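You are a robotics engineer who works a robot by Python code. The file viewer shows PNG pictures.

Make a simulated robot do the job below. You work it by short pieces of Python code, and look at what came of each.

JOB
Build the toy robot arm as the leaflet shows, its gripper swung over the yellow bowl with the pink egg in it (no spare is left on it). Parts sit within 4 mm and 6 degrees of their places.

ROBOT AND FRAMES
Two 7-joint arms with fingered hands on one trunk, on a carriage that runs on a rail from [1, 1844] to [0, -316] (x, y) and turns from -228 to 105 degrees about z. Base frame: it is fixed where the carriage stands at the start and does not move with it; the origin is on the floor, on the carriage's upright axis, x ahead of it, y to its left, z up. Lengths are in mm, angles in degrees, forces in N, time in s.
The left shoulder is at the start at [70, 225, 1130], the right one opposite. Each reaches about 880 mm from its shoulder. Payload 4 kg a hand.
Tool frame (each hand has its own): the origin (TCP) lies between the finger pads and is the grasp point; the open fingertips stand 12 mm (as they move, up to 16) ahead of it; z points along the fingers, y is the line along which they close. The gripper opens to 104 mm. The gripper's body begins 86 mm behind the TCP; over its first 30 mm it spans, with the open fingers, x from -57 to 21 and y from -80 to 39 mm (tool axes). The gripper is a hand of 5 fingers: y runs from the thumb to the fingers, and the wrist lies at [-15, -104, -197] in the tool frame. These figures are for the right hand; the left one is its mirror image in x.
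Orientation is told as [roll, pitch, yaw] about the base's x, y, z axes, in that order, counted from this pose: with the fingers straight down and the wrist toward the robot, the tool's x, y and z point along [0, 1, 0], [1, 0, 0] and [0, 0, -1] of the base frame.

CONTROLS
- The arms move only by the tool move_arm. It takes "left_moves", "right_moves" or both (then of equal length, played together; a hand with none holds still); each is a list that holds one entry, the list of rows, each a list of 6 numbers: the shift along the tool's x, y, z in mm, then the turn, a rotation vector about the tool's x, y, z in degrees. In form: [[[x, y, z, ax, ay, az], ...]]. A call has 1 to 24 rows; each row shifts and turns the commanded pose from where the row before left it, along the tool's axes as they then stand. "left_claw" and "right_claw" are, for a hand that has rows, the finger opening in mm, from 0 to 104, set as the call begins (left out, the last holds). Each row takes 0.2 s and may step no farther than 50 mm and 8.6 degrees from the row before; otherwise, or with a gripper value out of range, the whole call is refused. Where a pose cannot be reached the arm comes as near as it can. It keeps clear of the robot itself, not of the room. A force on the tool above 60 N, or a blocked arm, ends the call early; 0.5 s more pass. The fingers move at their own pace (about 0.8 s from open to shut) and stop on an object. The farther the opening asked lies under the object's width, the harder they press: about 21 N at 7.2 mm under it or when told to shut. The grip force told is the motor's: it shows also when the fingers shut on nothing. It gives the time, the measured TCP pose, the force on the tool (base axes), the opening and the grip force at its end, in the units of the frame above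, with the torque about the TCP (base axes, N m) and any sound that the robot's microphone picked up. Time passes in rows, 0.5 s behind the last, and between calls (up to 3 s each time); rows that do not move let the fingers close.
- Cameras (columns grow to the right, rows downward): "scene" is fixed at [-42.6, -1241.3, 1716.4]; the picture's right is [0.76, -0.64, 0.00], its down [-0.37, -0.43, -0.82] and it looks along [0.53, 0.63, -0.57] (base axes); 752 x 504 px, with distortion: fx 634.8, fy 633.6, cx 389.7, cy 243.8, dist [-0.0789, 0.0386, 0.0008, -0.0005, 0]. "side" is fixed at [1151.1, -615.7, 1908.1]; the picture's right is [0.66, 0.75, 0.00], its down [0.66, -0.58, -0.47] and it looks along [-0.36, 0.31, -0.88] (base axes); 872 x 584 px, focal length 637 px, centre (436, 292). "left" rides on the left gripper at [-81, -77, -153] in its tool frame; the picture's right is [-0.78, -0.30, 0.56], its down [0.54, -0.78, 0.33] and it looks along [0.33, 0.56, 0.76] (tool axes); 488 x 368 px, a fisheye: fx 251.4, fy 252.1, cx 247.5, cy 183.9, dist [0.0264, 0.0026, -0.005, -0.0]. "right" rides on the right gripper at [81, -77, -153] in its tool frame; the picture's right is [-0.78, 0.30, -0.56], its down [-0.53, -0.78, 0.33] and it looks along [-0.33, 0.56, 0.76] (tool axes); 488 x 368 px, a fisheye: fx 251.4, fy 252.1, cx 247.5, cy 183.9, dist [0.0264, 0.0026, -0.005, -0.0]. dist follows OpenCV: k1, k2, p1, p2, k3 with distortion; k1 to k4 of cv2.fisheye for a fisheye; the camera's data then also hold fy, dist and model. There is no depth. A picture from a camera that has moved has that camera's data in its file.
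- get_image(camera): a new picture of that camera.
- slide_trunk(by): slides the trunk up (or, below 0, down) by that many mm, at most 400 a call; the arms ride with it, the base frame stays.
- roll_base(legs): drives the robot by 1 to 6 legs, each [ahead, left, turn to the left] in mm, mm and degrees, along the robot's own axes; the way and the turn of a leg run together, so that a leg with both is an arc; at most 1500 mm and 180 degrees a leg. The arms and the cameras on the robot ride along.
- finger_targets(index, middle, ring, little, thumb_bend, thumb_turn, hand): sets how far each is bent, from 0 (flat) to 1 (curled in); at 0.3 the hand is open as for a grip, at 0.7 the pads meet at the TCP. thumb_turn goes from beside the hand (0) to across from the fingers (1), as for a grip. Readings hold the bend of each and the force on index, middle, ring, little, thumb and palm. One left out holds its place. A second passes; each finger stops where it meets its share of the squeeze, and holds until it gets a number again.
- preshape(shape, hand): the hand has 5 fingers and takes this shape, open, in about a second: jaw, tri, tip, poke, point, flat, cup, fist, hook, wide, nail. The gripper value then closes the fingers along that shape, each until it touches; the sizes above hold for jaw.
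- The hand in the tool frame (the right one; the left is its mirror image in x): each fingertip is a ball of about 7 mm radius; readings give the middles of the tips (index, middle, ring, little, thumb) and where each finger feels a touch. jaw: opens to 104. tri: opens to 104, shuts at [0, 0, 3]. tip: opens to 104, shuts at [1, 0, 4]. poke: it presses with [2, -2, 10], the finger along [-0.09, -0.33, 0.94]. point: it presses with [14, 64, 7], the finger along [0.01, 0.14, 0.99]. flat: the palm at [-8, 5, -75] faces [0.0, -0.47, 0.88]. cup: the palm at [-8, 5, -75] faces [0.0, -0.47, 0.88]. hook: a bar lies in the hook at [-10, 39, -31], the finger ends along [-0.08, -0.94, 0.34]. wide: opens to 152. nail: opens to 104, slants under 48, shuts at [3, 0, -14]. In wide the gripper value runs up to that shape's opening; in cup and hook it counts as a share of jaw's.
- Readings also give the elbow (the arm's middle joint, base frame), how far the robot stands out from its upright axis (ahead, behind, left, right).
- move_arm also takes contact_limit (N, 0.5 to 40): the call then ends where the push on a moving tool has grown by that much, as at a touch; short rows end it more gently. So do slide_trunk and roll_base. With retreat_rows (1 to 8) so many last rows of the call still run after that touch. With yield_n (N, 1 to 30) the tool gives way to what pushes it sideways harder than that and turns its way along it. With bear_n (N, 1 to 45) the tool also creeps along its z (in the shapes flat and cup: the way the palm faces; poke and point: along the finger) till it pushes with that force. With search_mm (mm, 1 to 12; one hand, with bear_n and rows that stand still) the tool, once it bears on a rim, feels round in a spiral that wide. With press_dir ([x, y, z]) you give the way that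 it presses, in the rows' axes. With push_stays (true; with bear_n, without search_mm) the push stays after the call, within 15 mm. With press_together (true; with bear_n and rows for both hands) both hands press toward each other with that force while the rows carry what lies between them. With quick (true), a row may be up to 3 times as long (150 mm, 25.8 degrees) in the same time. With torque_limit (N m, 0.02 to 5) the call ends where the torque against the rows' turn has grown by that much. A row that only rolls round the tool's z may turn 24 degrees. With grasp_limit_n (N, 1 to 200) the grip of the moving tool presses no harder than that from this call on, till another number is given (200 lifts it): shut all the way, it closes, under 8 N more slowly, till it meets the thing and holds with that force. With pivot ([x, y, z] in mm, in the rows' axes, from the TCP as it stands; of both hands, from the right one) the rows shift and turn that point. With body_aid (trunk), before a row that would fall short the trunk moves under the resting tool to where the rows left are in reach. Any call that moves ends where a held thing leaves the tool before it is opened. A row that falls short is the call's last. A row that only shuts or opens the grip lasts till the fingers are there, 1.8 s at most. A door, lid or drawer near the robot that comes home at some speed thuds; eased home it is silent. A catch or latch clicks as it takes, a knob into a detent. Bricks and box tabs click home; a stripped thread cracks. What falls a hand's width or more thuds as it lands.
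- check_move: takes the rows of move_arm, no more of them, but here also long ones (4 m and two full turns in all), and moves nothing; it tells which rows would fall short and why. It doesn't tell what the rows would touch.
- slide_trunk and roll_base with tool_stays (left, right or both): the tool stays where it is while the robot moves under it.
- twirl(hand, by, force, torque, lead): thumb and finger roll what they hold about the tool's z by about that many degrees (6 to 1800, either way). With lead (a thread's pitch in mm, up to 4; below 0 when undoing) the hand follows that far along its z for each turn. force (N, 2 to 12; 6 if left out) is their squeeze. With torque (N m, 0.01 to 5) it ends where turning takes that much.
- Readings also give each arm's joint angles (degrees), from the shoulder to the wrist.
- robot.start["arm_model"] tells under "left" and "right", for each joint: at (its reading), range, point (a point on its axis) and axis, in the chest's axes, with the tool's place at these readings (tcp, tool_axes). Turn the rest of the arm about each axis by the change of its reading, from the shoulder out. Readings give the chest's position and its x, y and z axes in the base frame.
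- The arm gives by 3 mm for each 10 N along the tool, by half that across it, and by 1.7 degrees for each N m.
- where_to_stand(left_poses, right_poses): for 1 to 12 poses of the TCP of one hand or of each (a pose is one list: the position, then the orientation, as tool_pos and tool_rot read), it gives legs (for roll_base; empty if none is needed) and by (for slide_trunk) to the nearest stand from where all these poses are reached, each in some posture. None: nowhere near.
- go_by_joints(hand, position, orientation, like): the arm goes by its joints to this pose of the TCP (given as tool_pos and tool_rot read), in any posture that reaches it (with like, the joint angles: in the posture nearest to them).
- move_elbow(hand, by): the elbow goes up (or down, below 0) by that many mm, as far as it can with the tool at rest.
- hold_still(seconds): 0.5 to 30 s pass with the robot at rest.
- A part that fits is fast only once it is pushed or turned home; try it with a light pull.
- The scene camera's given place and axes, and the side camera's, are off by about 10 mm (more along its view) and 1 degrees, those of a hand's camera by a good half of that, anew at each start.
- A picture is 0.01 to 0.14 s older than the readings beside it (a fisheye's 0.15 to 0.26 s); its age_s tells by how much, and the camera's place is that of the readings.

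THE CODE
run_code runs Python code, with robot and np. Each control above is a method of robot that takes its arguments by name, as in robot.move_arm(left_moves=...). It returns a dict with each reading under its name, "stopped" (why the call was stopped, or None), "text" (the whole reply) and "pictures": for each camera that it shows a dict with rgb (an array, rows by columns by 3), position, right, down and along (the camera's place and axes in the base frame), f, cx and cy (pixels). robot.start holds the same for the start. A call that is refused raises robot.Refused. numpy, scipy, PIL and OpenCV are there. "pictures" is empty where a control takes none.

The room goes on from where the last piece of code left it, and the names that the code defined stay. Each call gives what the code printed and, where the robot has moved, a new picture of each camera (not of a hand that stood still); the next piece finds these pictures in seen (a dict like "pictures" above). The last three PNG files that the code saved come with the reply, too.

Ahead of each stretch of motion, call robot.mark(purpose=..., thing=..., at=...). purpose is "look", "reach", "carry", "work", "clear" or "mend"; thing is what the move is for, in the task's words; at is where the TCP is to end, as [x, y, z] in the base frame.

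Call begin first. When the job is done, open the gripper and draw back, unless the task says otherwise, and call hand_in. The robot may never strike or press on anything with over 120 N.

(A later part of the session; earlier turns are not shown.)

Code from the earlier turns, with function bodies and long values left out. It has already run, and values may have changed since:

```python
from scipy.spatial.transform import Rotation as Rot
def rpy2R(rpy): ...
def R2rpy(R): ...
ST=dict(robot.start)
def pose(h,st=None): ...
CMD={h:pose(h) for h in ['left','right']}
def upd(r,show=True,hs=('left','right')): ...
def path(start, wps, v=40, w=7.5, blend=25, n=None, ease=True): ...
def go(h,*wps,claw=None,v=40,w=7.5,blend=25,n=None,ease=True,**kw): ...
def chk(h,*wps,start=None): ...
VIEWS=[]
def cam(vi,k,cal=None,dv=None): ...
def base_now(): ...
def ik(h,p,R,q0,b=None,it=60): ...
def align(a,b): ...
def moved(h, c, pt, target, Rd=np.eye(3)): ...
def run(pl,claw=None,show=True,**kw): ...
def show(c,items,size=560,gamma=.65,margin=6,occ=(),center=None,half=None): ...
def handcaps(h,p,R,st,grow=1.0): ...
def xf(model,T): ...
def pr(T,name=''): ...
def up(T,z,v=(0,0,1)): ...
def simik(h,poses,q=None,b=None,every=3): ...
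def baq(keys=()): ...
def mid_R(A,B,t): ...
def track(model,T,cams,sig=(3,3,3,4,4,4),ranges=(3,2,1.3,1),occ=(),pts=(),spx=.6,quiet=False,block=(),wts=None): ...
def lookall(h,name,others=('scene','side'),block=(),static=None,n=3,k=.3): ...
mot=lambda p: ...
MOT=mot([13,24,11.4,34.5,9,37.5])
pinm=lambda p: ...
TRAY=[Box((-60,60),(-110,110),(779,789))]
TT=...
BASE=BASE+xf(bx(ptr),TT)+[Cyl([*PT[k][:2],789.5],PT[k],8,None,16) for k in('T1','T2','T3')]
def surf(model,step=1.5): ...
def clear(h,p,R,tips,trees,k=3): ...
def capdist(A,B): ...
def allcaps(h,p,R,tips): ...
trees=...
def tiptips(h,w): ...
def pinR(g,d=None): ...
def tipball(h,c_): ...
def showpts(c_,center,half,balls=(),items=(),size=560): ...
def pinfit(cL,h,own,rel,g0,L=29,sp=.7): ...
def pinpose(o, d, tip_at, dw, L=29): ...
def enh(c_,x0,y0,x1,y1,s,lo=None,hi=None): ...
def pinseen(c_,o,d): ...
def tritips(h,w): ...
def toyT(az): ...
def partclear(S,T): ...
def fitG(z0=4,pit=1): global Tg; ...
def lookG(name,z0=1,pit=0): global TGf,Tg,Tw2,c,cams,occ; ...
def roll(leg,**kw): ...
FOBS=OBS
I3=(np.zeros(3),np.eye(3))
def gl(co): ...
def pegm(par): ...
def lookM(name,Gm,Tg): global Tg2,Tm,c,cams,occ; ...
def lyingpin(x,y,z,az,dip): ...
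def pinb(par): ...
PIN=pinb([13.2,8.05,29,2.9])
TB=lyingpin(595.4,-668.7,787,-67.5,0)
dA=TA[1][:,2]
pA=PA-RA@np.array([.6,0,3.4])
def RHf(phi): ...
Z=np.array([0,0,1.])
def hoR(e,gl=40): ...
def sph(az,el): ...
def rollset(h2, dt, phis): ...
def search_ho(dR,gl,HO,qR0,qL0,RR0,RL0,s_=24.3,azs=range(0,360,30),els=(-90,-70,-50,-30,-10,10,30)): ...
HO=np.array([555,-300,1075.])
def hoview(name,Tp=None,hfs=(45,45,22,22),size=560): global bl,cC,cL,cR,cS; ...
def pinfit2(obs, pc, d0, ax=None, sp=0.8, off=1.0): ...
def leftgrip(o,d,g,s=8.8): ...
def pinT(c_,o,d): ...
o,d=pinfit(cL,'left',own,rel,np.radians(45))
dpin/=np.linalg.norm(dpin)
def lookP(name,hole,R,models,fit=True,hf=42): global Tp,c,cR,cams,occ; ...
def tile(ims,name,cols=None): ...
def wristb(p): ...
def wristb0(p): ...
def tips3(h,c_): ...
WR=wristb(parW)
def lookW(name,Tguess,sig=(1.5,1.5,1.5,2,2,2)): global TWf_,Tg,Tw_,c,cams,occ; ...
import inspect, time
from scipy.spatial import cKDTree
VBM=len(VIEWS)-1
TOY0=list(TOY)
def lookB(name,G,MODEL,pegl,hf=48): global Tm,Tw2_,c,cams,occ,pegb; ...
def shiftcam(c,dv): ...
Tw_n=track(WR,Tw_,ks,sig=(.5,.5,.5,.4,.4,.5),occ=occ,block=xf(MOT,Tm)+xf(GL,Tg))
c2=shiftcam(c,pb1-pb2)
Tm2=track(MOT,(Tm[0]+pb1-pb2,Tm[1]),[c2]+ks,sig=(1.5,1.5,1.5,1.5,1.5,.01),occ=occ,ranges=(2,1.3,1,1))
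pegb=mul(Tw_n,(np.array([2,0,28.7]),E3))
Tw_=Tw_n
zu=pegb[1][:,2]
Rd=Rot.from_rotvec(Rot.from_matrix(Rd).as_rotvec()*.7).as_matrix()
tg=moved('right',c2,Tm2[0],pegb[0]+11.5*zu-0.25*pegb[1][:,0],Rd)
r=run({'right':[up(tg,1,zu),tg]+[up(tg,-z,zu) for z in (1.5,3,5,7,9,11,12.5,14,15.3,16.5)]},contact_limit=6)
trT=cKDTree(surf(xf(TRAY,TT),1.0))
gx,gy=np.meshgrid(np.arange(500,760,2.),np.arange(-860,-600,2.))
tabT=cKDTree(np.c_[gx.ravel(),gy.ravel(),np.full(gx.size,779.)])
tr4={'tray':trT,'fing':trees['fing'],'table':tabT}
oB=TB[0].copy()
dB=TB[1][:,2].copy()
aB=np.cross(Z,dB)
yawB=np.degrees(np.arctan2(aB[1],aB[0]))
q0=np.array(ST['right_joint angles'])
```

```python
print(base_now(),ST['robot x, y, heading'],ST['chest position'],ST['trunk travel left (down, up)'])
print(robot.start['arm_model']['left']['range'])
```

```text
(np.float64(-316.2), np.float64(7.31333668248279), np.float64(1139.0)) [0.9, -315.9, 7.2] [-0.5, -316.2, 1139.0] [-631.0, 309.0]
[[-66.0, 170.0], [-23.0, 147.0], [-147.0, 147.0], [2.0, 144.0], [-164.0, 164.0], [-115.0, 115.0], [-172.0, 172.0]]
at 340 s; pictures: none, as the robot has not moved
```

```python
trT=cKDTree(surf(xf(TRAY,(TT[0]*[1,1,0]+[0,0,.6],TT[1])),1.0));tr4['tray']=trT
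qL0=np.array(ST['left_joint angles']);qR0=np.array(ST['right_joint angles'])
hcB=oB-7.5*dB-11*aB
TWf_=Tw_
dpin=Tw_[1][:,1].copy();print('dpin',dpin)
hole3=Tw_[0]-13.5*dpin
yaw3=np.degrees(np.arctan2(dpin[0],-dpin[1]))
for rl in (-45,-35):
    Rk=rpy2R([rl,0,yawB]);pk_=hcB-Rk@np.array([0,.3,4.])
    print(rl,clear('left',pk_,Rk,tiptips('left',24),tr4,2))
    Ri=rpy2R([rl,0,yaw3]);pi0=hole3-44*dpin-Ri@np.array([0,.3,4.]);pi1=pi0+36*dpin
    Rb_=rpy2R([58,0,yaw3]);pb_=hole3+34*dpin-[0,0,9]
    for hd_ in (7,-10,-20,-30,-40,-50):
      for cz in (1135,):
        b=(-316,hd_,cz)
        q1,e1,P1=ik('left',pi0,Ri,qL0,b,100);q2,e2,P2_=ik('left',pk_,Rk,q1,b,100);q3,e3,_=ik('right',pb_,Rb_,qR0,b,100)
        print('  ',hd_,'pick',q2.round(),round(e2),'elb',P2_[3].round(),'| ins',q1.round(),round(e1),'| back',q3.round(),round(e3))
print(robot.where_to_stand(left_poses=[list(map(float,pk_))+[-35,0,float(yawB)],list(map(float,pi0))+[-35,0,float(yaw3)]],right_poses=[list(map(float,pb_))+[58,0,float(yaw3)]])['text'][:400])
```

```text
dpin [ 0.2  -0.98  0.02]
-45 {'tray': [(-1.5, 'idxD'), (0.4, 'idxM')], 'fing': [(12.2, 'idxM'), (13.2, 'idxD')], 'table': [(-1.1, 'litP'), (-0.1, 'litM')]}
   7 pick [ 56. -22. -89.  41.   4. -52. 131.] 177 elb [ 312. -198.  962.] | ins [ 70.  53. -76. 117.  51. -43.  93.] 0 | back [ 40.  34. -42. 108.  59. -47.  64.] 0
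   -10 pick [ 54. -14. -79.  57.  -2. -62. 133.] 0 elb [ 352. -254.  949.] | ins [ 65.  81. -74. 129.  45. -38. 104.] 0 | back [ 50.  13. -52.  91.  65. -48.  53.] 0
   -20 pick [ 56.  -0. -80.  70.   0. -70. 139.] 0 elb [ 401. -247.  948.] | ins [ 65.  99. -79. 135.  41. -31. 111.] 0 | back [ 54.   1. -58.  80.  70. -47.  45.] 0
   -30 pick [ 55.  13. -78.  81.   1. -76. 143.] 0 elb [ 442. -246.  946.] | ins [ 75. 117. -93. 138.  42. -26. 108.] 0 | back [ 59. -10. -65.  68.  80. -44.  36.] 0
   -40 pick [ 49.  25. -71.  91.  -2. -81. 143.] 0 elb [ 466. -247.  932.] | ins [ 70. 135. -96. 140.  40. -16. 109.] 0 | back [ 73. -21. -86.  55. 114. -33.  21.] 1
   -50 pick [ 39.  36. -60. 100.  -4. -84. 143.] 0 elb [ 482. -249.  922.] | ins [  64.  146. -102.  138.   22.   -4.  126.] 36 | back [ 72. -22. -88.  47. 121. -37.  13.] 139
-35 {'tray': [(-1.5, 'idxD'), (1.5, 'idxM')], 'fing': [(10.7, 'idxM'), (11.8, 'idxD')], 'table': [(1.1, 'idxD'), (1.2, 'thD')]}
   7 pick [ 60. -22. -90.  36.  14. -58. 121.] 239 elb [ 323. -197.  979.] | ins [ 75.  50. -77. 117.  52. -55.  90.] 0 | back [ 40.  34. -42. 108.  59. -47.  64.] 0
   -10 pick [ 62. -18. -85.  51.  13. -67. 127.] 0 elb [ 363. -279.  989.] | ins [ 71.  77. -75. 130.  50. -52.  98.] 0 | back [ 50.  13. -52.  91.  65. -48.  53.] 0
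   -20 pick [ 61.  -4. -81.  65.  11. -75. 130.] 0 elb [ 406. -270.  972.] | ins [ 68.  95. -76. 136.  49. -46. 102.] 0 | back [ 54.   1. -58.  80.  70. -47.  45.] 0
   -30 pick [ 64.  11. -86.  77.  16. -80. 139.] 0 elb [ 458. -271.  989.] | ins [ 70. 114. -82. 140.  48. -38. 103.] 0 | back [ 59. -10. -65.  68.  80. -44.  36.] 0
   -40 pick [ 64.  25. -87.  88.  17. -84. 145.] 0 elb [ 497. -278.  998.] | ins [ 73. 133. -90. 142.  52. -31.  97.] 0 | back [ 73. -21. -86.  55. 114. -33.  21.] 1
   -50 pick [ 56.  38. -78.  97.  14. -89. 146.] 0 elb [ 517. -280.  984.] | ins [ 55. 146. -94. 141.  27. -11. 124.] 26 | back [ 72. -22. -88.  47. 121. -37.  13.] 139
legs: [[0.0, 0.0, -30.0]]
by: -100.0
at 340 s; pictures: scene, side
```

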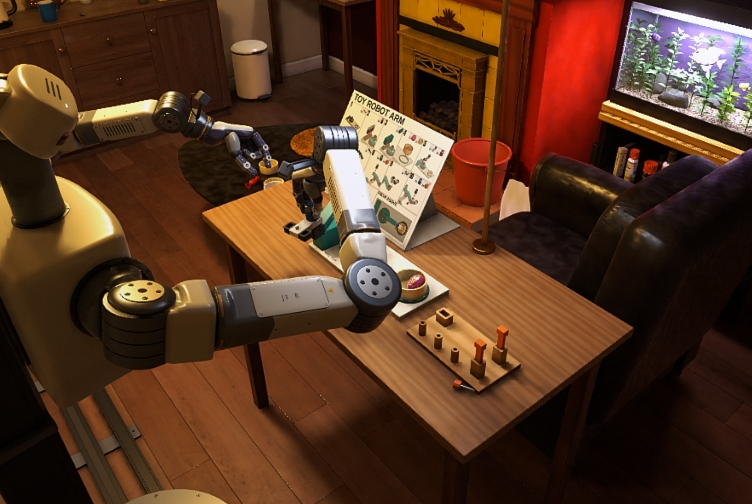

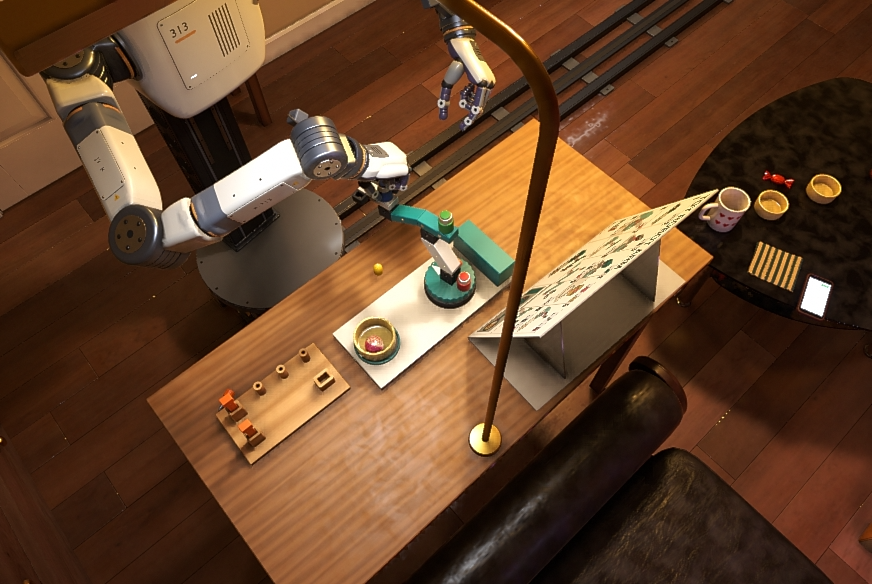

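```python
print([ (B.V.min(0).round(),B.V.max(0).round()) for B in FOBS])
hc=oB-6.6*dB
for pt_ in (-10,-16):
  for rl in (-25,-10,0,15,30,42):
    R=rpy2R([rl,pt_,yawB])
    tp_=tiptips('right',16)
    ball=hc+15.05*(np.sin(np.radians(28))*aB+np.cos(np.radians(28))*Z);p=ball-R@tp_[0]
    q,e,_=ik('right',p,R,qR0,None,it=80)
    print(pt_,rl,'roll',np.round(q),round(e,1),clear('right',p,R,tp_,tr4,1))
    tp_=tiptips('right',12)
    for s_ in (13,):
        p=oB-15.5*aB+s_*dB-R@np.array([.5,0,3.4]);p[2]+=786.8-(p+tp_[[0,4]]@R.T)[:,2].min()
        q,e,_=ik('right',p,R,qR0,None,it=80)
        print('      pinch',s_,np.round(q),round(e,1),clear('right',p,R,tp_,tr4,1),(p+tp_[[0,4]]@R.T)[:,2].round(1))
```

```text
[(array([ 628., -682.,  779.]), array([ 654., -656.,  877.])), (array([ 687., -682.,  779.]), array([ 713., -656.,  877.]))]
-10 -25 roll [ 29.  76. -53. 113.  16. -45.  43.] 0.0 {'tray': [(7.1, 'idxD')], 'fing': [(13.3, 'idxM')], 'table': [(9.8, 'thD')]}
      pinch 13 [ 27.  78. -53. 111.  16. -41.  44.] 0.1 {'tray': [(1.7, 'idxD')], 'fing': [(10.2, 'idxP')], 'table': [(-0.2, 'thD')]} [789.6 786.8]
-10 -10 roll [ 27.  79. -48. 107.  42. -31.  30.] 0.0 {'tray': [(7.1, 'idxD')], 'fing': [(9.5, 'palm3')], 'table': [(9.7, 'thD')]}
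      pinch 13 [ 25.  80. -49. 104.  44. -27.  27.] 0.0 {'tray': [(1.8, 'idxD')], 'fing': [(8.0, 'idxP')], 'table': [(-0.2, 'thD')]} [789.7 786.8]
-10 0 roll [ 26.  80. -46. 102.  69. -26.  10.] 0.0 {'tray': [(7.1, 'idxD')], 'fing': [(7.2, 'idxP')], 'table': [(9.6, 'thD')]}
      pinch 13 [ 25.  80. -47.  98.  76. -23.   3.] 0.1 {'tray': [(1.9, 'idxD')], 'fing': [(6.2, 'idxP')], 'table': [(-0.2, 'thD')]} [789.8 786.8]
-10 15 roll [ 20.  76. -37.  91. 109. -32. -23.] 0.0 {'tray': [(7.1, 'idxD')], 'fing': [(1.9, 'idxP')], 'table': [(9.3, 'thD')]}
      pinch 13 [ 19.  76. -36.  87. 114. -32. -30.] 0.0 {'tray': [(1.8, 'idxD')], 'fing': [(3.0, 'idxP')], 'table': [(-0.2, 'thD')]} [790.1 786.8]
-10 30 roll [ 17.  68. -26.  78. 123. -48. -35.] 0.0 {'tray': [(7.1, 'idxD')], 'fing': [(-1.6, 'idxP')], 'table': [(8.9, 'thD')]}
      pinch 13 [ 17.  66. -25.  73. 124. -51. -39.] 0.0 {'tray': [(1.6, 'idxD')], 'fing': [(-0.1, 'idxP')], 'table': [(-0.2, 'thD')]} [790.5 786.8]
-10 42 roll [ 20.  60. -20.  65. 125. -63. -37.] 0.1 {'tray': [(6.9, 'litP')], 'fing': [(-4.5, 'idxP')], 'table': [(8.6, 'thD')]}
      pinch 13 [ 21.  59. -20.  60. 126. -66. -41.] 0.2 {'tray': [(1.2, 'idxD')], 'fing': [(0.8, 'idxP')], 'table': [(-0.2, 'thD')]} [790.9 786.8]
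-16 -25 roll [ 21.  77. -49. 114.   5. -41.  53.] 0.0 {'tray': [(7.1, 'idxD')], 'fing': [(14.4, 'idxM')], 'table': [(6.8, 'thD')]}
      pinch 13 [ 19.  79. -48. 112.   3. -37.  56.] 0.1 {'tray': [(3.7, 'idxD')], 'fing': [(13.5, 'idxP')], 'table': [(-0.2, 'thD')]} [792.3 786.8]
-16 -10 roll [ 18.  80. -44. 108.  28. -24.  43.] 0.0 {'tray': [(7.1, 'idxD')], 'fing': [(13.0, 'idxM')], 'table': [(6.6, 'thD')]}
      pinch 13 [ 17.  82. -44. 105.  29. -20.  42.] 0.0 {'tray': [(3.8, 'idxD')], 'fing': [(11.7, 'idxP')], 'table': [(-0.2, 'thD')]} [792.4 786.8]
-16 0 roll [ 20.  81. -45. 102.  63. -16.  16.] 0.1 {'tray': [(7.1, 'idxD')], 'fing': [(9.9, 'idxP')], 'table': [(6.5, 'thD')]}
      pinch 13 [ 21.  82. -47.  99.  74. -13.   4.] 0.0 {'tray': [(3.9, 'idxD')], 'fing': [(10.0, 'idxP')], 'table': [(-0.2, 'thD')]} [792.5 786.8]
-16 15 roll [ 12.  76. -31.  91. 119. -25. -35.] 0.0 {'tray': [(7.1, 'idxD')], 'fing': [(5.6, 'idxP')], 'table': [(6.2, 'thD')]}
      pinch 13 [  9.  76. -28.  88. 124. -28. -42.] 0.0 {'tray': [(4.0, 'idxD')], 'fing': [(6.8, 'idxP')], 'table': [(-0.2, 'thD')]} [792.8 786.8]
-16 30 roll [ 10.  65. -18.  78. 126. -47. -43.] 0.1 {'tray': [(7.1, 'idxD')], 'fing': [(1.8, 'idxP')], 'table': [(5.8, 'thD')]}
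      pinch 13 [ 10.  64. -17.  74. 127. -50. -46.] 0.1 {'tray': [(3.9, 'idxD')], 'fing': [(3.9, 'idxP')], 'table': [(-0.2, 'thD')]} [793.2 786.8]
-16 42 roll [ 16.  58. -15.  65. 128. -63. -44.] 0.1 {'tray': [(7.0, 'litP')], 'fing': [(-1.4, 'idxP')], 'table': [(5.5, 'thD')]}
      pinch 13 [ 18.  57. -15.  60. 128. -67. -47.] 0.0 {'tray': [(3.8, 'idxD')], 'fing': [(4.1, 'idxP')], 'table': [(-0.2, 'thD')]} [793.5 786.8]
at 340 s; pictures: none, as the robot has not moved
```

```python
for i,V_ in enumerate(VIEWS[30:52],30): print(i,V_.get('name'),np.round(V_['st']['right_tool_pos']),V_['st']['right_tool_rot'],np.round(V_['st']['left_tool_pos']),V_['st']['left_tool_rot'])
t_=time.time()
for rl in (0,):
    Rk=rpy2R([rl,-10,yawB]);dR=rpy2R([rl,0,yawB]).T@dB
    pk_=oB-15.5*aB+13*dB
    qk,e,_=ik('right',pk_,Rk,qR0,None,80)
    res=search_ho(dR,45,HO,qk,qL0,Rk,rpy2R([-45,0,11]),s_=14)
print(time.time()-t_)
```

```text
30 egg in 2 [ 697. -396.  890.] [0.0, -0.3, 29.7] [437. 208. 993.] [7.4, -6.9, -31.1]
31 white above [667. 137. 840.] [-29.8, 0.1, 113.8] [437. 208. 994.] [7.4, -6.9, -31.1]
32 white over [ 690. -215.  935.] [59.9, -34.5, 14.8] [437. 208. 993.] [7.4, -6.9, -31.1]
33 white in [ 689. -215.  895.] [60.8, -34.4, 13.6] [437. 208. 994.] [7.4, -6.9, -31.1]
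34 red above [ 547. -548.  845.] [0.1, -0.1, 89.7] [437. 209. 993.] [7.4, -6.9, -31.1]
35 red over [ 733. -197.  869.] [0.1, -0.1, 89.7] [437. 209. 994.] [7.4, -6.9, -31.1]
36 red on [ 733. -198.  853.] [0.9, -2.5, 90.0] [437. 210. 993.] [7.4, -6.9, -31.1]
37 pin0 above [ 683. -460.  838.] [0.2, 0.1, -13.8] [438. 209. 993.] [7.4, -6.9, -31.1]
38 pin0 down [ 680. -460.  818.] [0.2, 0.1, -13.8] [438. 209. 994.] [7.4, -6.9, -31.1]
39 handover0 [ 541. -124. 1008.] [89.9, 0.1, 14.8] [ 531.  -75. 1025.] [-32.2, 0.1, 14.8]
40 handover1 [ 541. -124. 1008.] [89.9, 0.1, 14.8] [ 532.  -92. 1008.] [-32.2, 0.1, 14.9]
41 handover2 [ 541. -124. 1008.] [89.9, 0.1, 14.8] [ 530.  -95. 1010.] [-32.2, 0.0, 14.8]
42 handover3 [ 549. -149. 1008.] [89.9, 0.2, 14.8] [ 530.  -95. 1010.] [-32.2, 0.0, 14.8]
43 pin0 pre [ 527. -234. 1005.] [76.6, -0.9, 16.1] [ 686. -150.  861.] [-30.1, 0.1, 14.8]
44 pin0 pre2 [ 527. -234. 1005.] [76.6, -0.9, 16.1] [ 685. -158.  860.] [-29.9, 0.0, 14.9]
45 pin0 in [ 527. -234. 1005.] [76.5, -0.9, 16.1] [ 693. -183.  859.] [-29.9, -0.1, 15.0]
46 pin0 in2 [ 527. -234. 1005.] [76.5, -0.9, 16.1] [ 693. -184.  860.] [-29.8, -0.1, 15.3]
47 pin0 regrip [ 527. -234. 1005.] [76.6, -0.9, 16.1] [ 690. -181.  859.] [-29.9, -0.1, 14.8]
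48 pin0 in3 [ 526. -233. 1004.] [76.5, -0.9, 16.1] [ 693. -184.  860.] [-29.6, -0.1, 15.1]
49 pin0 pull [ 527. -235. 1006.] [76.6, -0.9, 16.1] [ 691. -181.  861.] [-29.8, -0.1, 14.8]
50 pin0 in4 [ 526. -232. 1004.] [76.6, -1.2, 16.2] [ 695. -183.  860.] [-29.2, 0.1, 15.2]
51 green above [586. -39. 831.] [0.0, 0.0, 26.4] [ 574.  120. 1024.] [-29.2, 0.0, 15.2]
171 30 30 R [-34.  26. 104.] [ 88.  28. -63. 108.  75. -91. -39.] L [-11.  26. -44.] [104.   5. -83.  58. 106. -91.  11.] (-10.6, 'th2', 'litM')
173 30 30 R [-30.   0. 120.] [ 74.  35. -49. 102.  97. -79. -60.] L [-11.  26. -44.] [104.   5. -83.  58. 106. -91.  11.] (-13.0, 'th2', 'litP')
173 60 30 R [-34.  26. 134.] [ 84.  33. -58. 104.  90. -88. -75.] L [-15.   0. -30.] [ 95.  24. -75.  92.  87. -69.  37.] (-13.0, 'th2', 'litP')
174 60 30 R [-49.  49. 109.] [ 91.  27. -72. 116.  62. -96. -53.] L [-15.   0. -30.] [ 95.  24. -75.  92.  87. -69.  37.] (-10.6, 'th2', 'litM')
174 30 10 R [-10.   0. 120.] [ 84.  28. -56.  85. 108. -92. -56.] L [-35.   0. -60.] [ 88.  14. -66.  61. 118. -82.  -7.] (-1.2, 'th0', 'litP')
175 60 30 R [-34.  26. 134.] [ 84.  33. -58. 104.  90. -88. -75.] L [-11.  26. -14.] [104.  10. -83.  69.  99. -89.  45.] (-10.6, 'th2', 'litM')
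175 60 10 R [-12.  29. 144.] [ 98.  24. -74.  89. 102. -98. -76.] L [-35.   0. -30.] [ 87.  28. -70.  88. 100. -61.  33.] (-13.0, 'th2', 'litP')
176 60 30 R [-49.  49. 109.] [ 91.  27. -72. 116.  62. -96. -53.] L [-11.  26. -14.] [104.  10. -83.  69.  99. -89.  45.] (2.0, 'thD', 'ringM')
177 90 30 R [-49.  49. 139.] [ 82.  37. -61. 118.  74. -84. -90.] L [-15.   0.  -0.] [ 99.  22. -78. 101.  69. -79.  78.] (-10.6, 'th2', 'litM')
179 60 30 R [-30.   0. 150.] [ 79.  31. -53.  84. 116. -93. -95.] L [-15.   0. -30.] [ 95.  24. -75.  92.  87. -69.  37.] (-1.2, 'th0', 'litP')
181 60 30 R [-30.   0. 150.] [ 79.  31. -53.  84. 116. -93. -95.] L [-11.  26. -14.] [104.  10. -83.  69.  99. -89.  45.] (-13.0, 'th2', 'litP')
182 30 10 R [-12.  29. 114.] [ 98.  22. -74.  89.  95. -97. -45.] L [-35.   0. -60.] [ 88.  14. -66.  61. 118. -82.  -7.] (-13.0, 'th2', 'litP')
182 60 10 R [-19.  59. 133.] [106.  20. -86. 102.  81. -99. -60.] L [-35.   0. -30.] [ 87.  28. -70.  88. 100. -61.  33.] (-10.6, 'th2', 'litM')
182 90 30 R [-90.  60.  90.] [ 79.  32. -74. 130.  32. -92. -69.] L [-15.   0.  -0.] [ 99.  22. -78. 101.  69. -79.  78.] (2.0, 'thD', 'ringM')
8.032586097717285
at 340 s; pictures: none, as the robot has not moved
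```

```python
Rs1=rpy2R([-8,-13,yawB]);tpS=tiptips('right',16)
def ballat(hc,ang): return hc+15.05*(np.sin(np.radians(ang))*aB+np.cos(np.radians(ang))*Z)
pS=ballat(hc,24)-Rs1@tpS[0]
t0=CMD['right'];w0=(t0[0]+[0,0,52],t0[1])
w1=(np.array([553,-420,1025.]),mid_R(t0[1],Rs1,.45));w2=(pS+[-22,8,75],Rs1);w3=(pS+[-2,0,13],Rs1)
print(chk('right',w0,w1,w2,w3)[:80])
pl=path(w0,[w1,w2,w3],v=42);simik('right',pl,every=2)
for p,R in pl[-6:]: print(p.round(),clear('right',p,R,tpS,tr4,1))
```

```text
every row is in reach
right fingertips at the last pose, as now bent (base frame
[ 556. -259. 1042.] [ 80.  26. -58.  91.  88. -80. -16.] e 0 elbow [ 423. -623. 1093.] wrist [ 548. -366. 1238.]
[ 555. -341. 1033.] [ 76.  41. -56. 105.  84. -76.  -6.] e 0 elbow [ 385. -705. 1086.] wrist [ 514. -447. 1226.]
[ 553. -421. 1022.] [ 71.  55. -54. 115.  79. -71.   2.] e 0 elbow [ 330. -774. 1084.] wrist [ 481. -520. 1209.]
[ 556. -491.  981.] [ 62.  68. -52. 120.  74. -61.   7.] e 0 elbow [ 266. -822. 1083.] wrist [ 460. -579. 1163.]
[ 559. -561.  937.] [ 52.  80. -53. 121.  67. -48.  13.] e 0 elbow [ 207. -851. 1102.] wrist [ 442. -633. 1114.]
[ 561. -630.  894.] [ 44.  88. -57. 119.  55. -35.  26.] e 0 elbow [ 169. -863. 1126.] wrist [ 427. -683. 1065.]
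[ 577. -665.  830.] [ 38.  85. -61. 111.  42. -26.  36.] e 0 elbow [ 177. -860. 1109.] wrist [ 437. -709.  999.]
[ 582. -667.  814.] [ 37.  83. -61. 108.  40. -25.  36.] e 0 elbow [ 183. -858. 1100.] wrist [ 442. -711.  983.]
[ 559. -561.  937.] {'tray': [(144.3, 'idxD')], 'fing': [(122.3, 'thD')], 'table': [(148.6, 'thD')]}
[ 560. -596.  916.] {'tray': [(123.0, 'idxD')], 'fing': [(88.4, 'idxD')], 'table': [(123.3, 'thD')]}
[ 561. -630.  894.] {'tray': [(101.8, 'idxD')], 'fing': [(57.0, 'idxD')], 'table': [(101.4, 'thD')]}
[ 566. -657.  868.] {'tray': [(75.5, 'idxD')], 'fing': [(33.7, 'idxM')], 'table': [(74.9, 'thD')]}
[ 577. -665.  830.] {'tray': [(36.1, 'idxD')], 'fing': [(19.5, 'idxP')], 'table': [(37.2, 'thD')]}
[ 582. -667.  814.] {'tray': [(19.8, 'idxD')], 'fing': [(14.1, 'idxP')], 'table': [(21.6, 'thD')]}
at 340 s; pictures: scene, side
```

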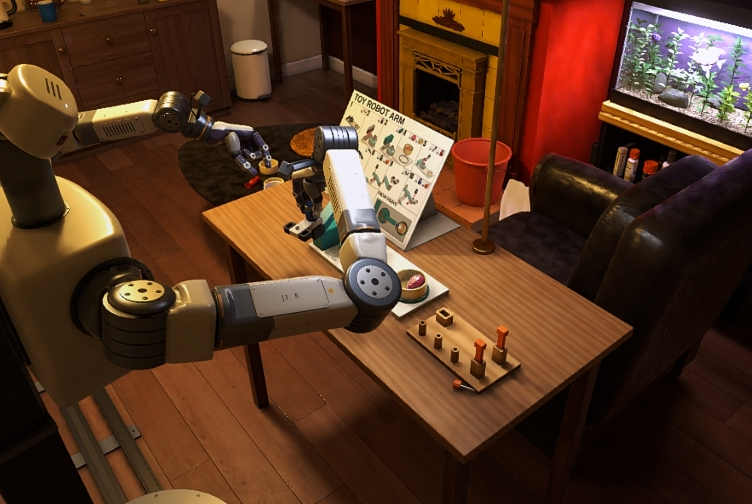

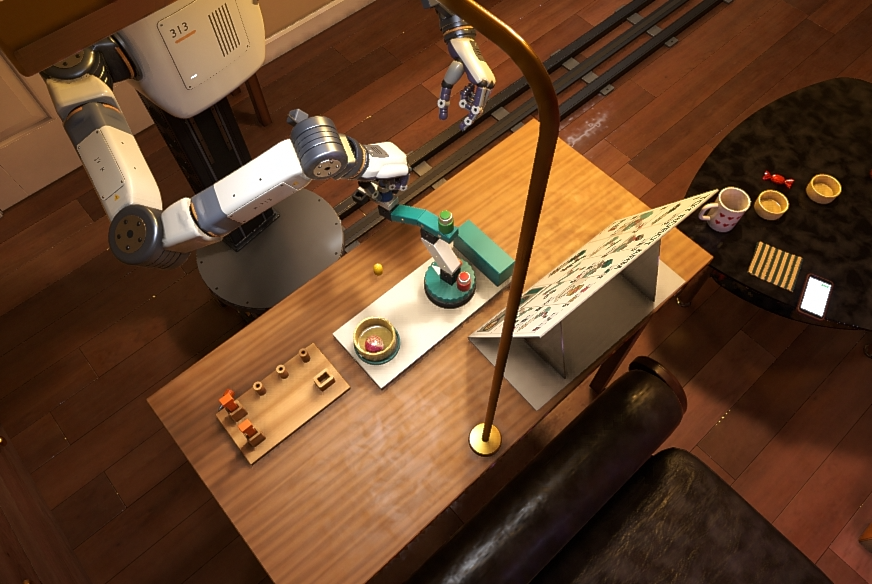

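```python
robot.mark(purpose='clear',thing='blue motor',at=list(map(float,w0[0])))
tr_=(t0[0]+[0,0,2],t0[1])
run({'right':[tr_,tr_]+path(tr_,[w0],v=22)},{'right':44},show=False)
robot.mark(purpose='reach',thing='pin',at=list(map(float,pS)))
upd(robot.preshape(shape='tip',hand='right'),False)
go('right',w1,w2,w3,v=42,claw=16)
TOY=TOY0+xf(WR,Tw_)+xf(MOT,pegb);STATIC=BASE+TOY;trees['toy']=cKDTree(surf(TOY))
cams=lookall('right','over pin B',others=('left','side','scene'));c=cams[0]
VPB=len(VIEWS)-1
occ=handcaps('right',c['tp'],c['tR'],ST,2)+handcaps('left',*pose('left'),ST,4)
TB2=track(PIN,TB,[c,cams[2],cams[3]],sig=(2,2,2,3,3,3),occ=occ);pr(TB2);print(TB2[1][:,2])
bl=tipball('right',c);print(bl,ST['right_fingertips'])
tile([showpts(k,hc,hf,bl,[(PIN,TB2),(FOBS,I3,(0,0,255))],size=640) for k,hf in zip([c,cams[2],cams[3]],(60,30,30))],'a.png')
```

```text
t 345.8 right [579.5, -666.0, 814.0] [-7.8, -13.1, 22.5] F [0.7, 0.8, -1.1] M [0.0, 0.02, 0.01] w 16.5 gf 0.1 ff [0.1, 0.1, 0.0, 0.1, 0.1, 0.1]
reloc2 [ 0.14  0.13 -1.97  0.03  0.18  0.05] n 1306 scores [248, 248, 248, 248, 248]
reloc2 [ 1.52 -2.02 -0.16  0.26  0.3   0.02] n 1139 scores [552, 551, 551, 551, 549]
seen-cmd [-2.16  0.74 -1.98]
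track [ 0.56 -0.28  1.16 -0.78 -0.25  2.62] +- [0.19 0.13 0.21 1.43 2.72 0.57] n/med [(32, 0.21), (88, 0.53), (84, 0.34)]
 [ 595.96 -668.98  788.16] [ -6.31  89.18 -71.19]
[ 0.42 -0.91  0.01]
[[ 594.26 -659.27  811.31]
 [ 566.44 -672.98  805.81]] [[1.3, 14.9, 4.4], [-8.6, -3.7, -47.1], [-25.2, -6.9, -55.9], [-35.7, -8.1, -62.4], [-0.9, -16.5, 3.1]]
at 346 s; pictures: scene, right, side, a.png
```

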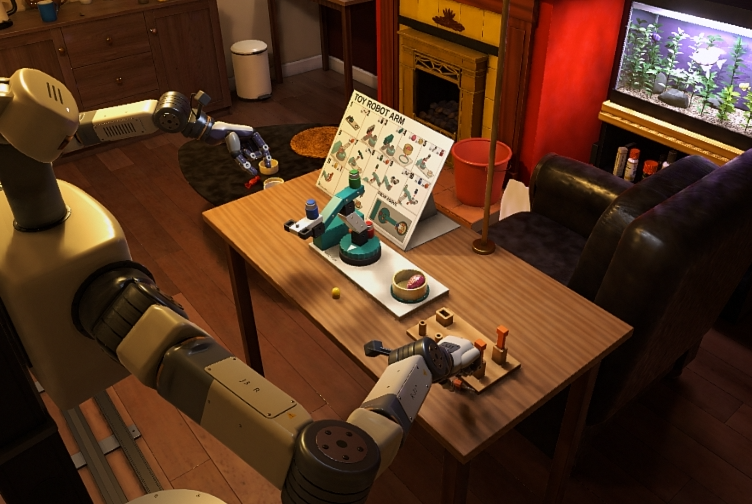

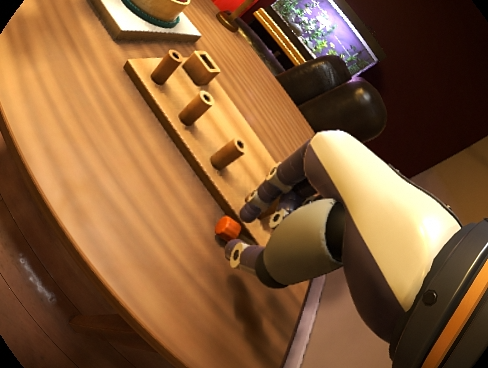

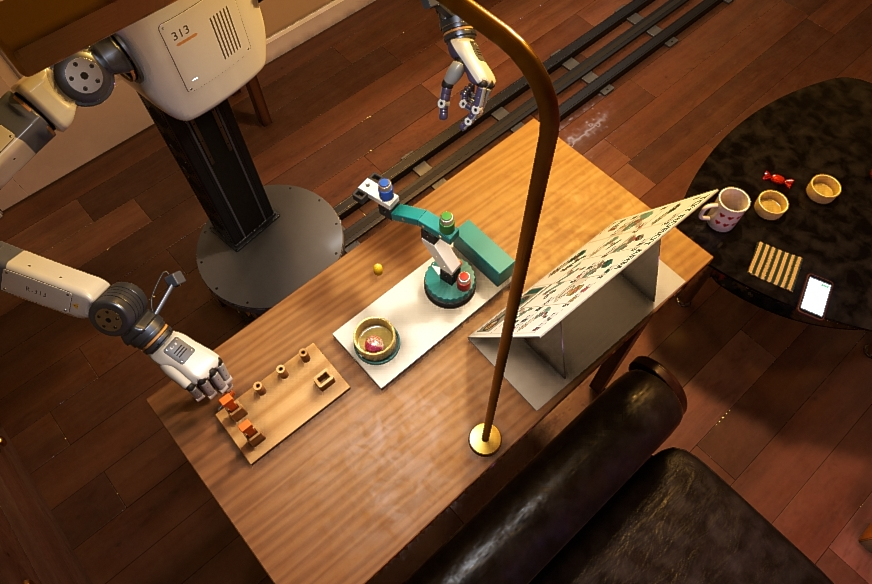

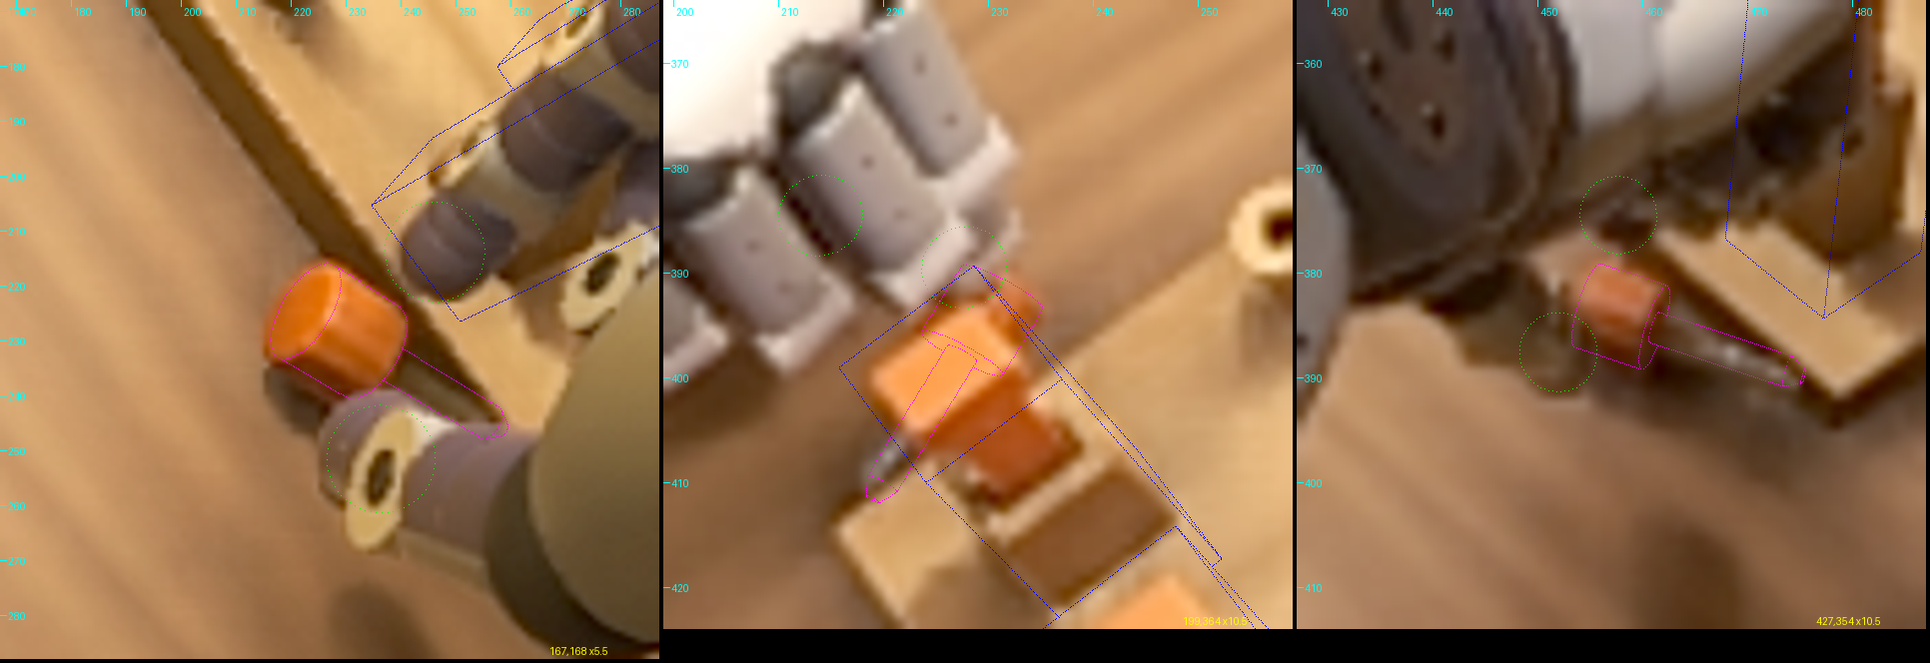

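```python
dB=TB2[1][:,2]*[1,1,0]+TB[1][:,2];dB/=np.linalg.norm(dB);aB=np.cross(Z,dB)
hc=TB2[0]-6.6*dB
sh=ballat(hc,22)-(bl[0]+[.6,.2,0]);print(sh)
tS=(CMD['right'][0]+sh,CMD['right'][1])
robot.mark(purpose='work',thing='pin',at=list(map(float,tS[0]-25*aB)))
f0=np.array(ST['right_ft_force'])
r=run({'right':[(tS[0]+[-1,0,5.5],tS[1])]+[up(tS,z) for z in (3,1.8,.9,0,-.7,-1.4,-2.1,-2.8)]},contact_limit=1.4)
print(r['stopped'],pose('right')[0]-tS[0],CMD['right'][0]-tS[0],r.get('right_touch'))
cams=lookall('right','on pin B',others=('scene',));c=cams[0];bl=tipball('right',c);print(bl)
tile([showpts(k,hc,hf,bl,[(PIN,TB2)],size=640) for k,hf in zip(cams,(45,22))],'a.png')
```

```text
[ 3.59 -1.6  -9.2 ]
STOPPED: stopped in row 9 (right hand): the force on the tool changed by as much as was asked; the commanded pose now lies on the row's line, as far along as the tool got
t 348.4 right [585.2, -668.8, 803.1] [-8.0, -13.1, 22.6] F [1.4, -0.5, 0.5] M [0.02, 0.02, -0.02] w 16.7 gf 0.0 ff [1.0, 0.0, 0.0, 0.0, 0.0, 0.0]
stopped in row 9 (right hand): the force on the tool changed by as much as was asked; the commanded pose now lies on the row's line, as far along as the tool got [-0.73 -0.59 -2.07] [ 0.    0.   -2.07] [[1.4, 11.9, 8.9], None, None, None, None]
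reloc2 [-0.11  0.78 -2.03  0.02  0.11  0.13] n 1309 scores [252, 252, 252, 252, 252]
seen-cmd [-0.92  0.31 -2.7 ]
[[ 599.09 -661.29  799.34]
 [ 571.3  -675.05  793.8 ]]
at 348 s; pictures: scene, right, side, a.png
```

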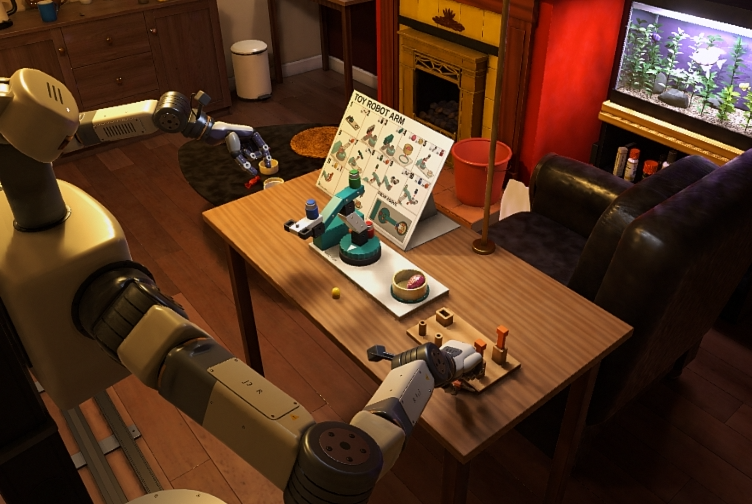

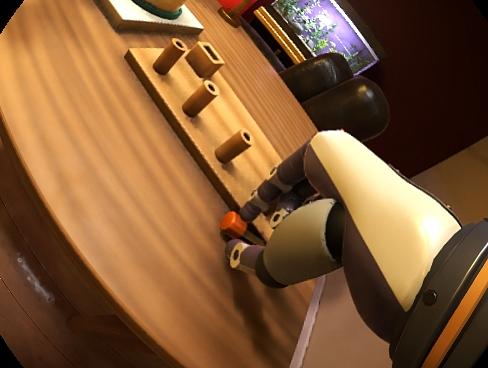

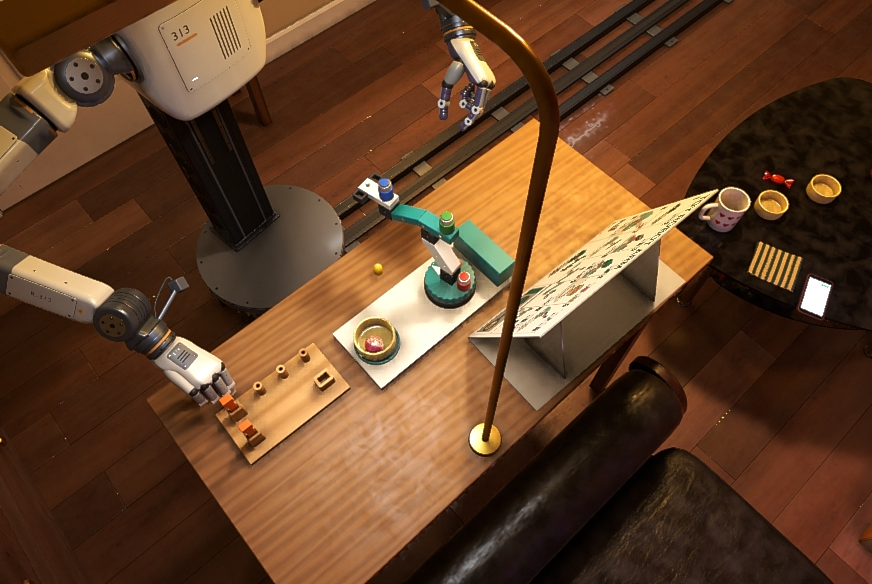

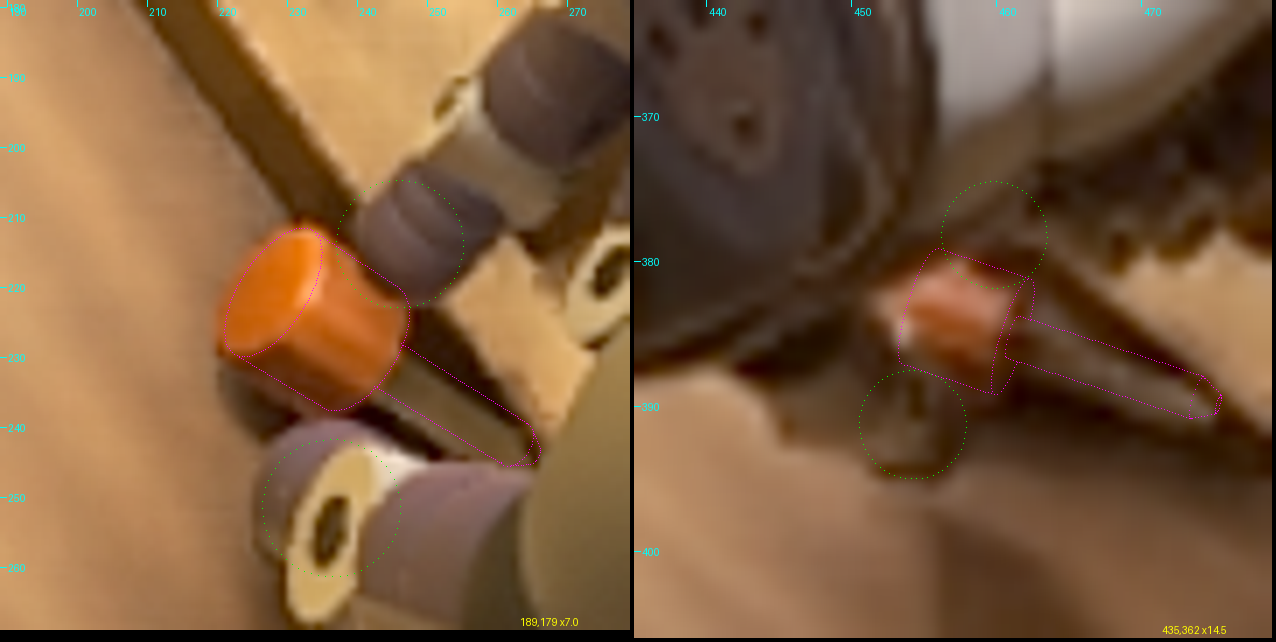

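```python
def stroke(a0,a1,n=11,L=14.35):
    p0,R=CMD['right'];out=[]
    for a in np.radians(np.linspace(a0,a1,n+1)[1:]):
        x=L*(a-np.radians(a0))+L*(np.sin(a)-np.sin(np.radians(a0)));z=L*(np.cos(a)-np.cos(np.radians(a0)))
        out.append((p0+x*aB+z*Z,R))
    return run({'right':out},bear_n=2,press_dir=list(map(float,R.T@(-Z))))
pbefore=pose('right')[0];off_=CMD['right'][0]-pbefore
r=stroke(21,-27)
print(r['stopped'],pose('right')[0]-pbefore,r.get('right_touch'))
cams=lookall('right','rolled pin B',others=('scene','side'));c=cams[0];bl=tipball('right',c);print(bl)
occ=handcaps('right',c['tp'],c['tR'],ST,2)
TB3=track(PIN,(TB2[0]-12*aB,TB2[1]),cams,sig=(3,3,1,5,5,5),occ=occ,ranges=(4,3,2,1.3,1));pr(TB3);print(TB3[1][:,2],(TB3[0]-TB2[0])@aB)
tile([showpts(k,TB3[0],hf,bl,[(PIN,TB3)],size=600) for k,hf in zip(cams,(45,22,22))],'a.png')
```

```text
t 351.0 right [562.3, -677.1, 805.0] [-7.9, -13.4, 22.5] F [-0.7, -1.2, 3.7] M [0.01, -0.06, -0.02] w 17.6 gf 0.1 ff [4.1, 0.0, 0.0, 0.1, 0.1, 0.0]
None [-22.9  -8.3   1.9] [[3.3, 14.7, 11.9], None, None, None, None]
reloc2 [ 0.7  -0.32 -0.88 -0.09  0.08  0.06] n 1259 scores [247, 247, 247, 246, 246]
seen-cmd [ 0.61 -1.37 -0.89]
[[ 575.14 -672.33  804.15]
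 [ 549.2  -685.6   797.49]]
track [-1.97 -0.34  0.21 -1.25 -1.76  0.19] +- [0.2  0.13 0.22 2.2  4.4  0.6 ] n/med [(32, 0.43), (52, 0.42), (94, 0.29)]
 [ 583.02 -674.17  788.37] [ 19.8   87.14 -44.89]
[ 0.43 -0.9   0.05] -13.941361724999101
at 351 s; pictures: scene, right, side, a.png
```

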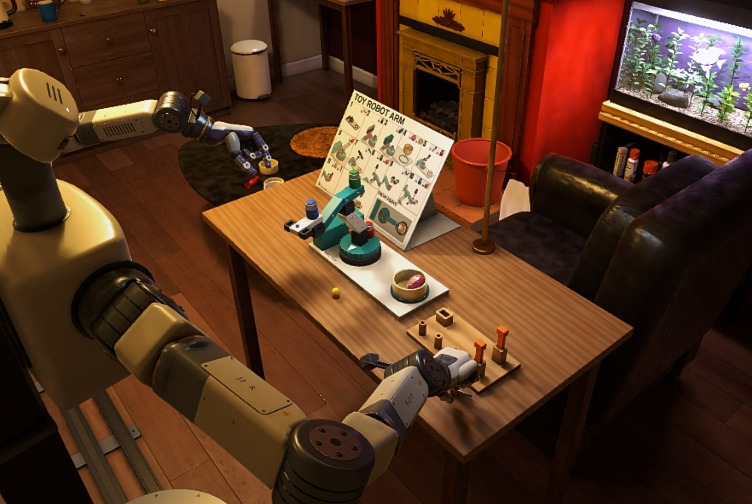

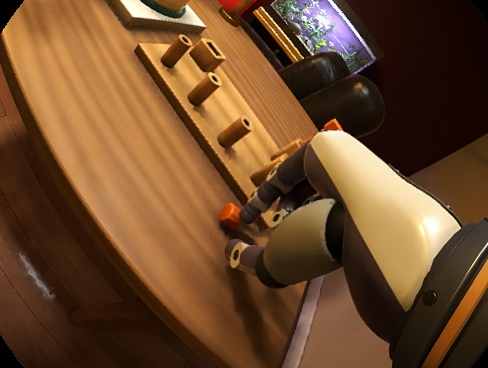

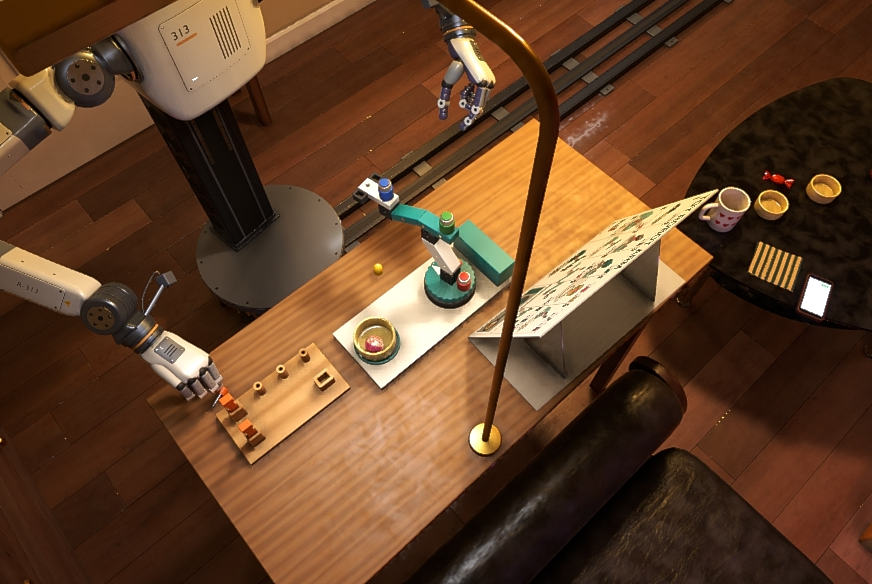

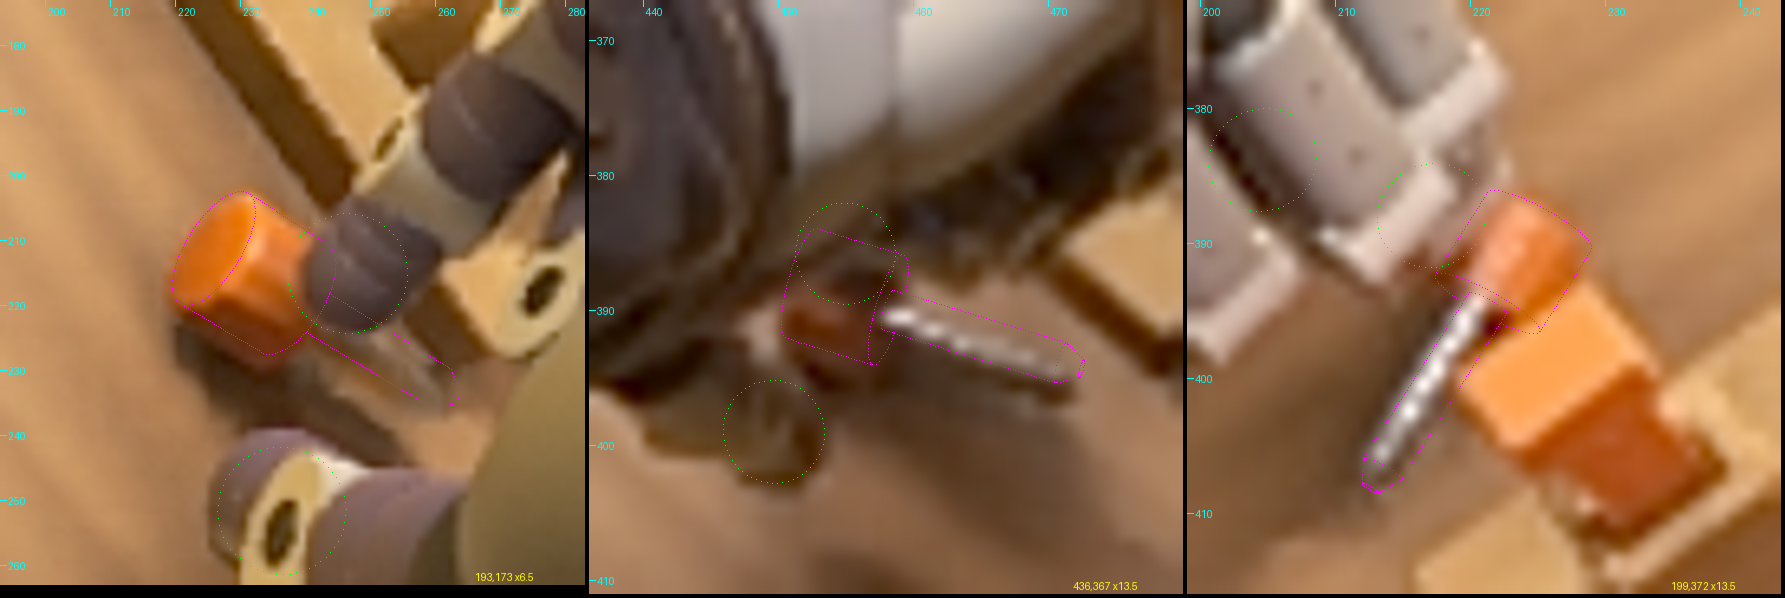

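```python
print(ST['right_fingertips'])
ks=[cam(VBM,'right'),cam(VPB,'right'),cam(len(VIEWS)-2,'right'),cam(len(VIEWS)-1,'right'),cam(72,'left'),cam(73,'left')]
ces=[hc,hc,hc,TB3[0]-6.6*dB]
ims=[show(k,[],center=ce_,half=20,size=480,gamma=.9) for k,ce_ in zip(ks,ces)]
for k in ks[4:]: ims.append(show(k,[],center=k['tp'],half=26,size=480,gamma=.9))
tile(ims,'a.png',3)
```

```text
[[1.4, 13.3, 2.9], [-8.6, -3.7, -47.1], [-25.2, -6.9, -55.9], [-35.7, -8.1, -62.4], [-0.9, -16.5, 3.1]]
at 351 s; pictures: a.png
```

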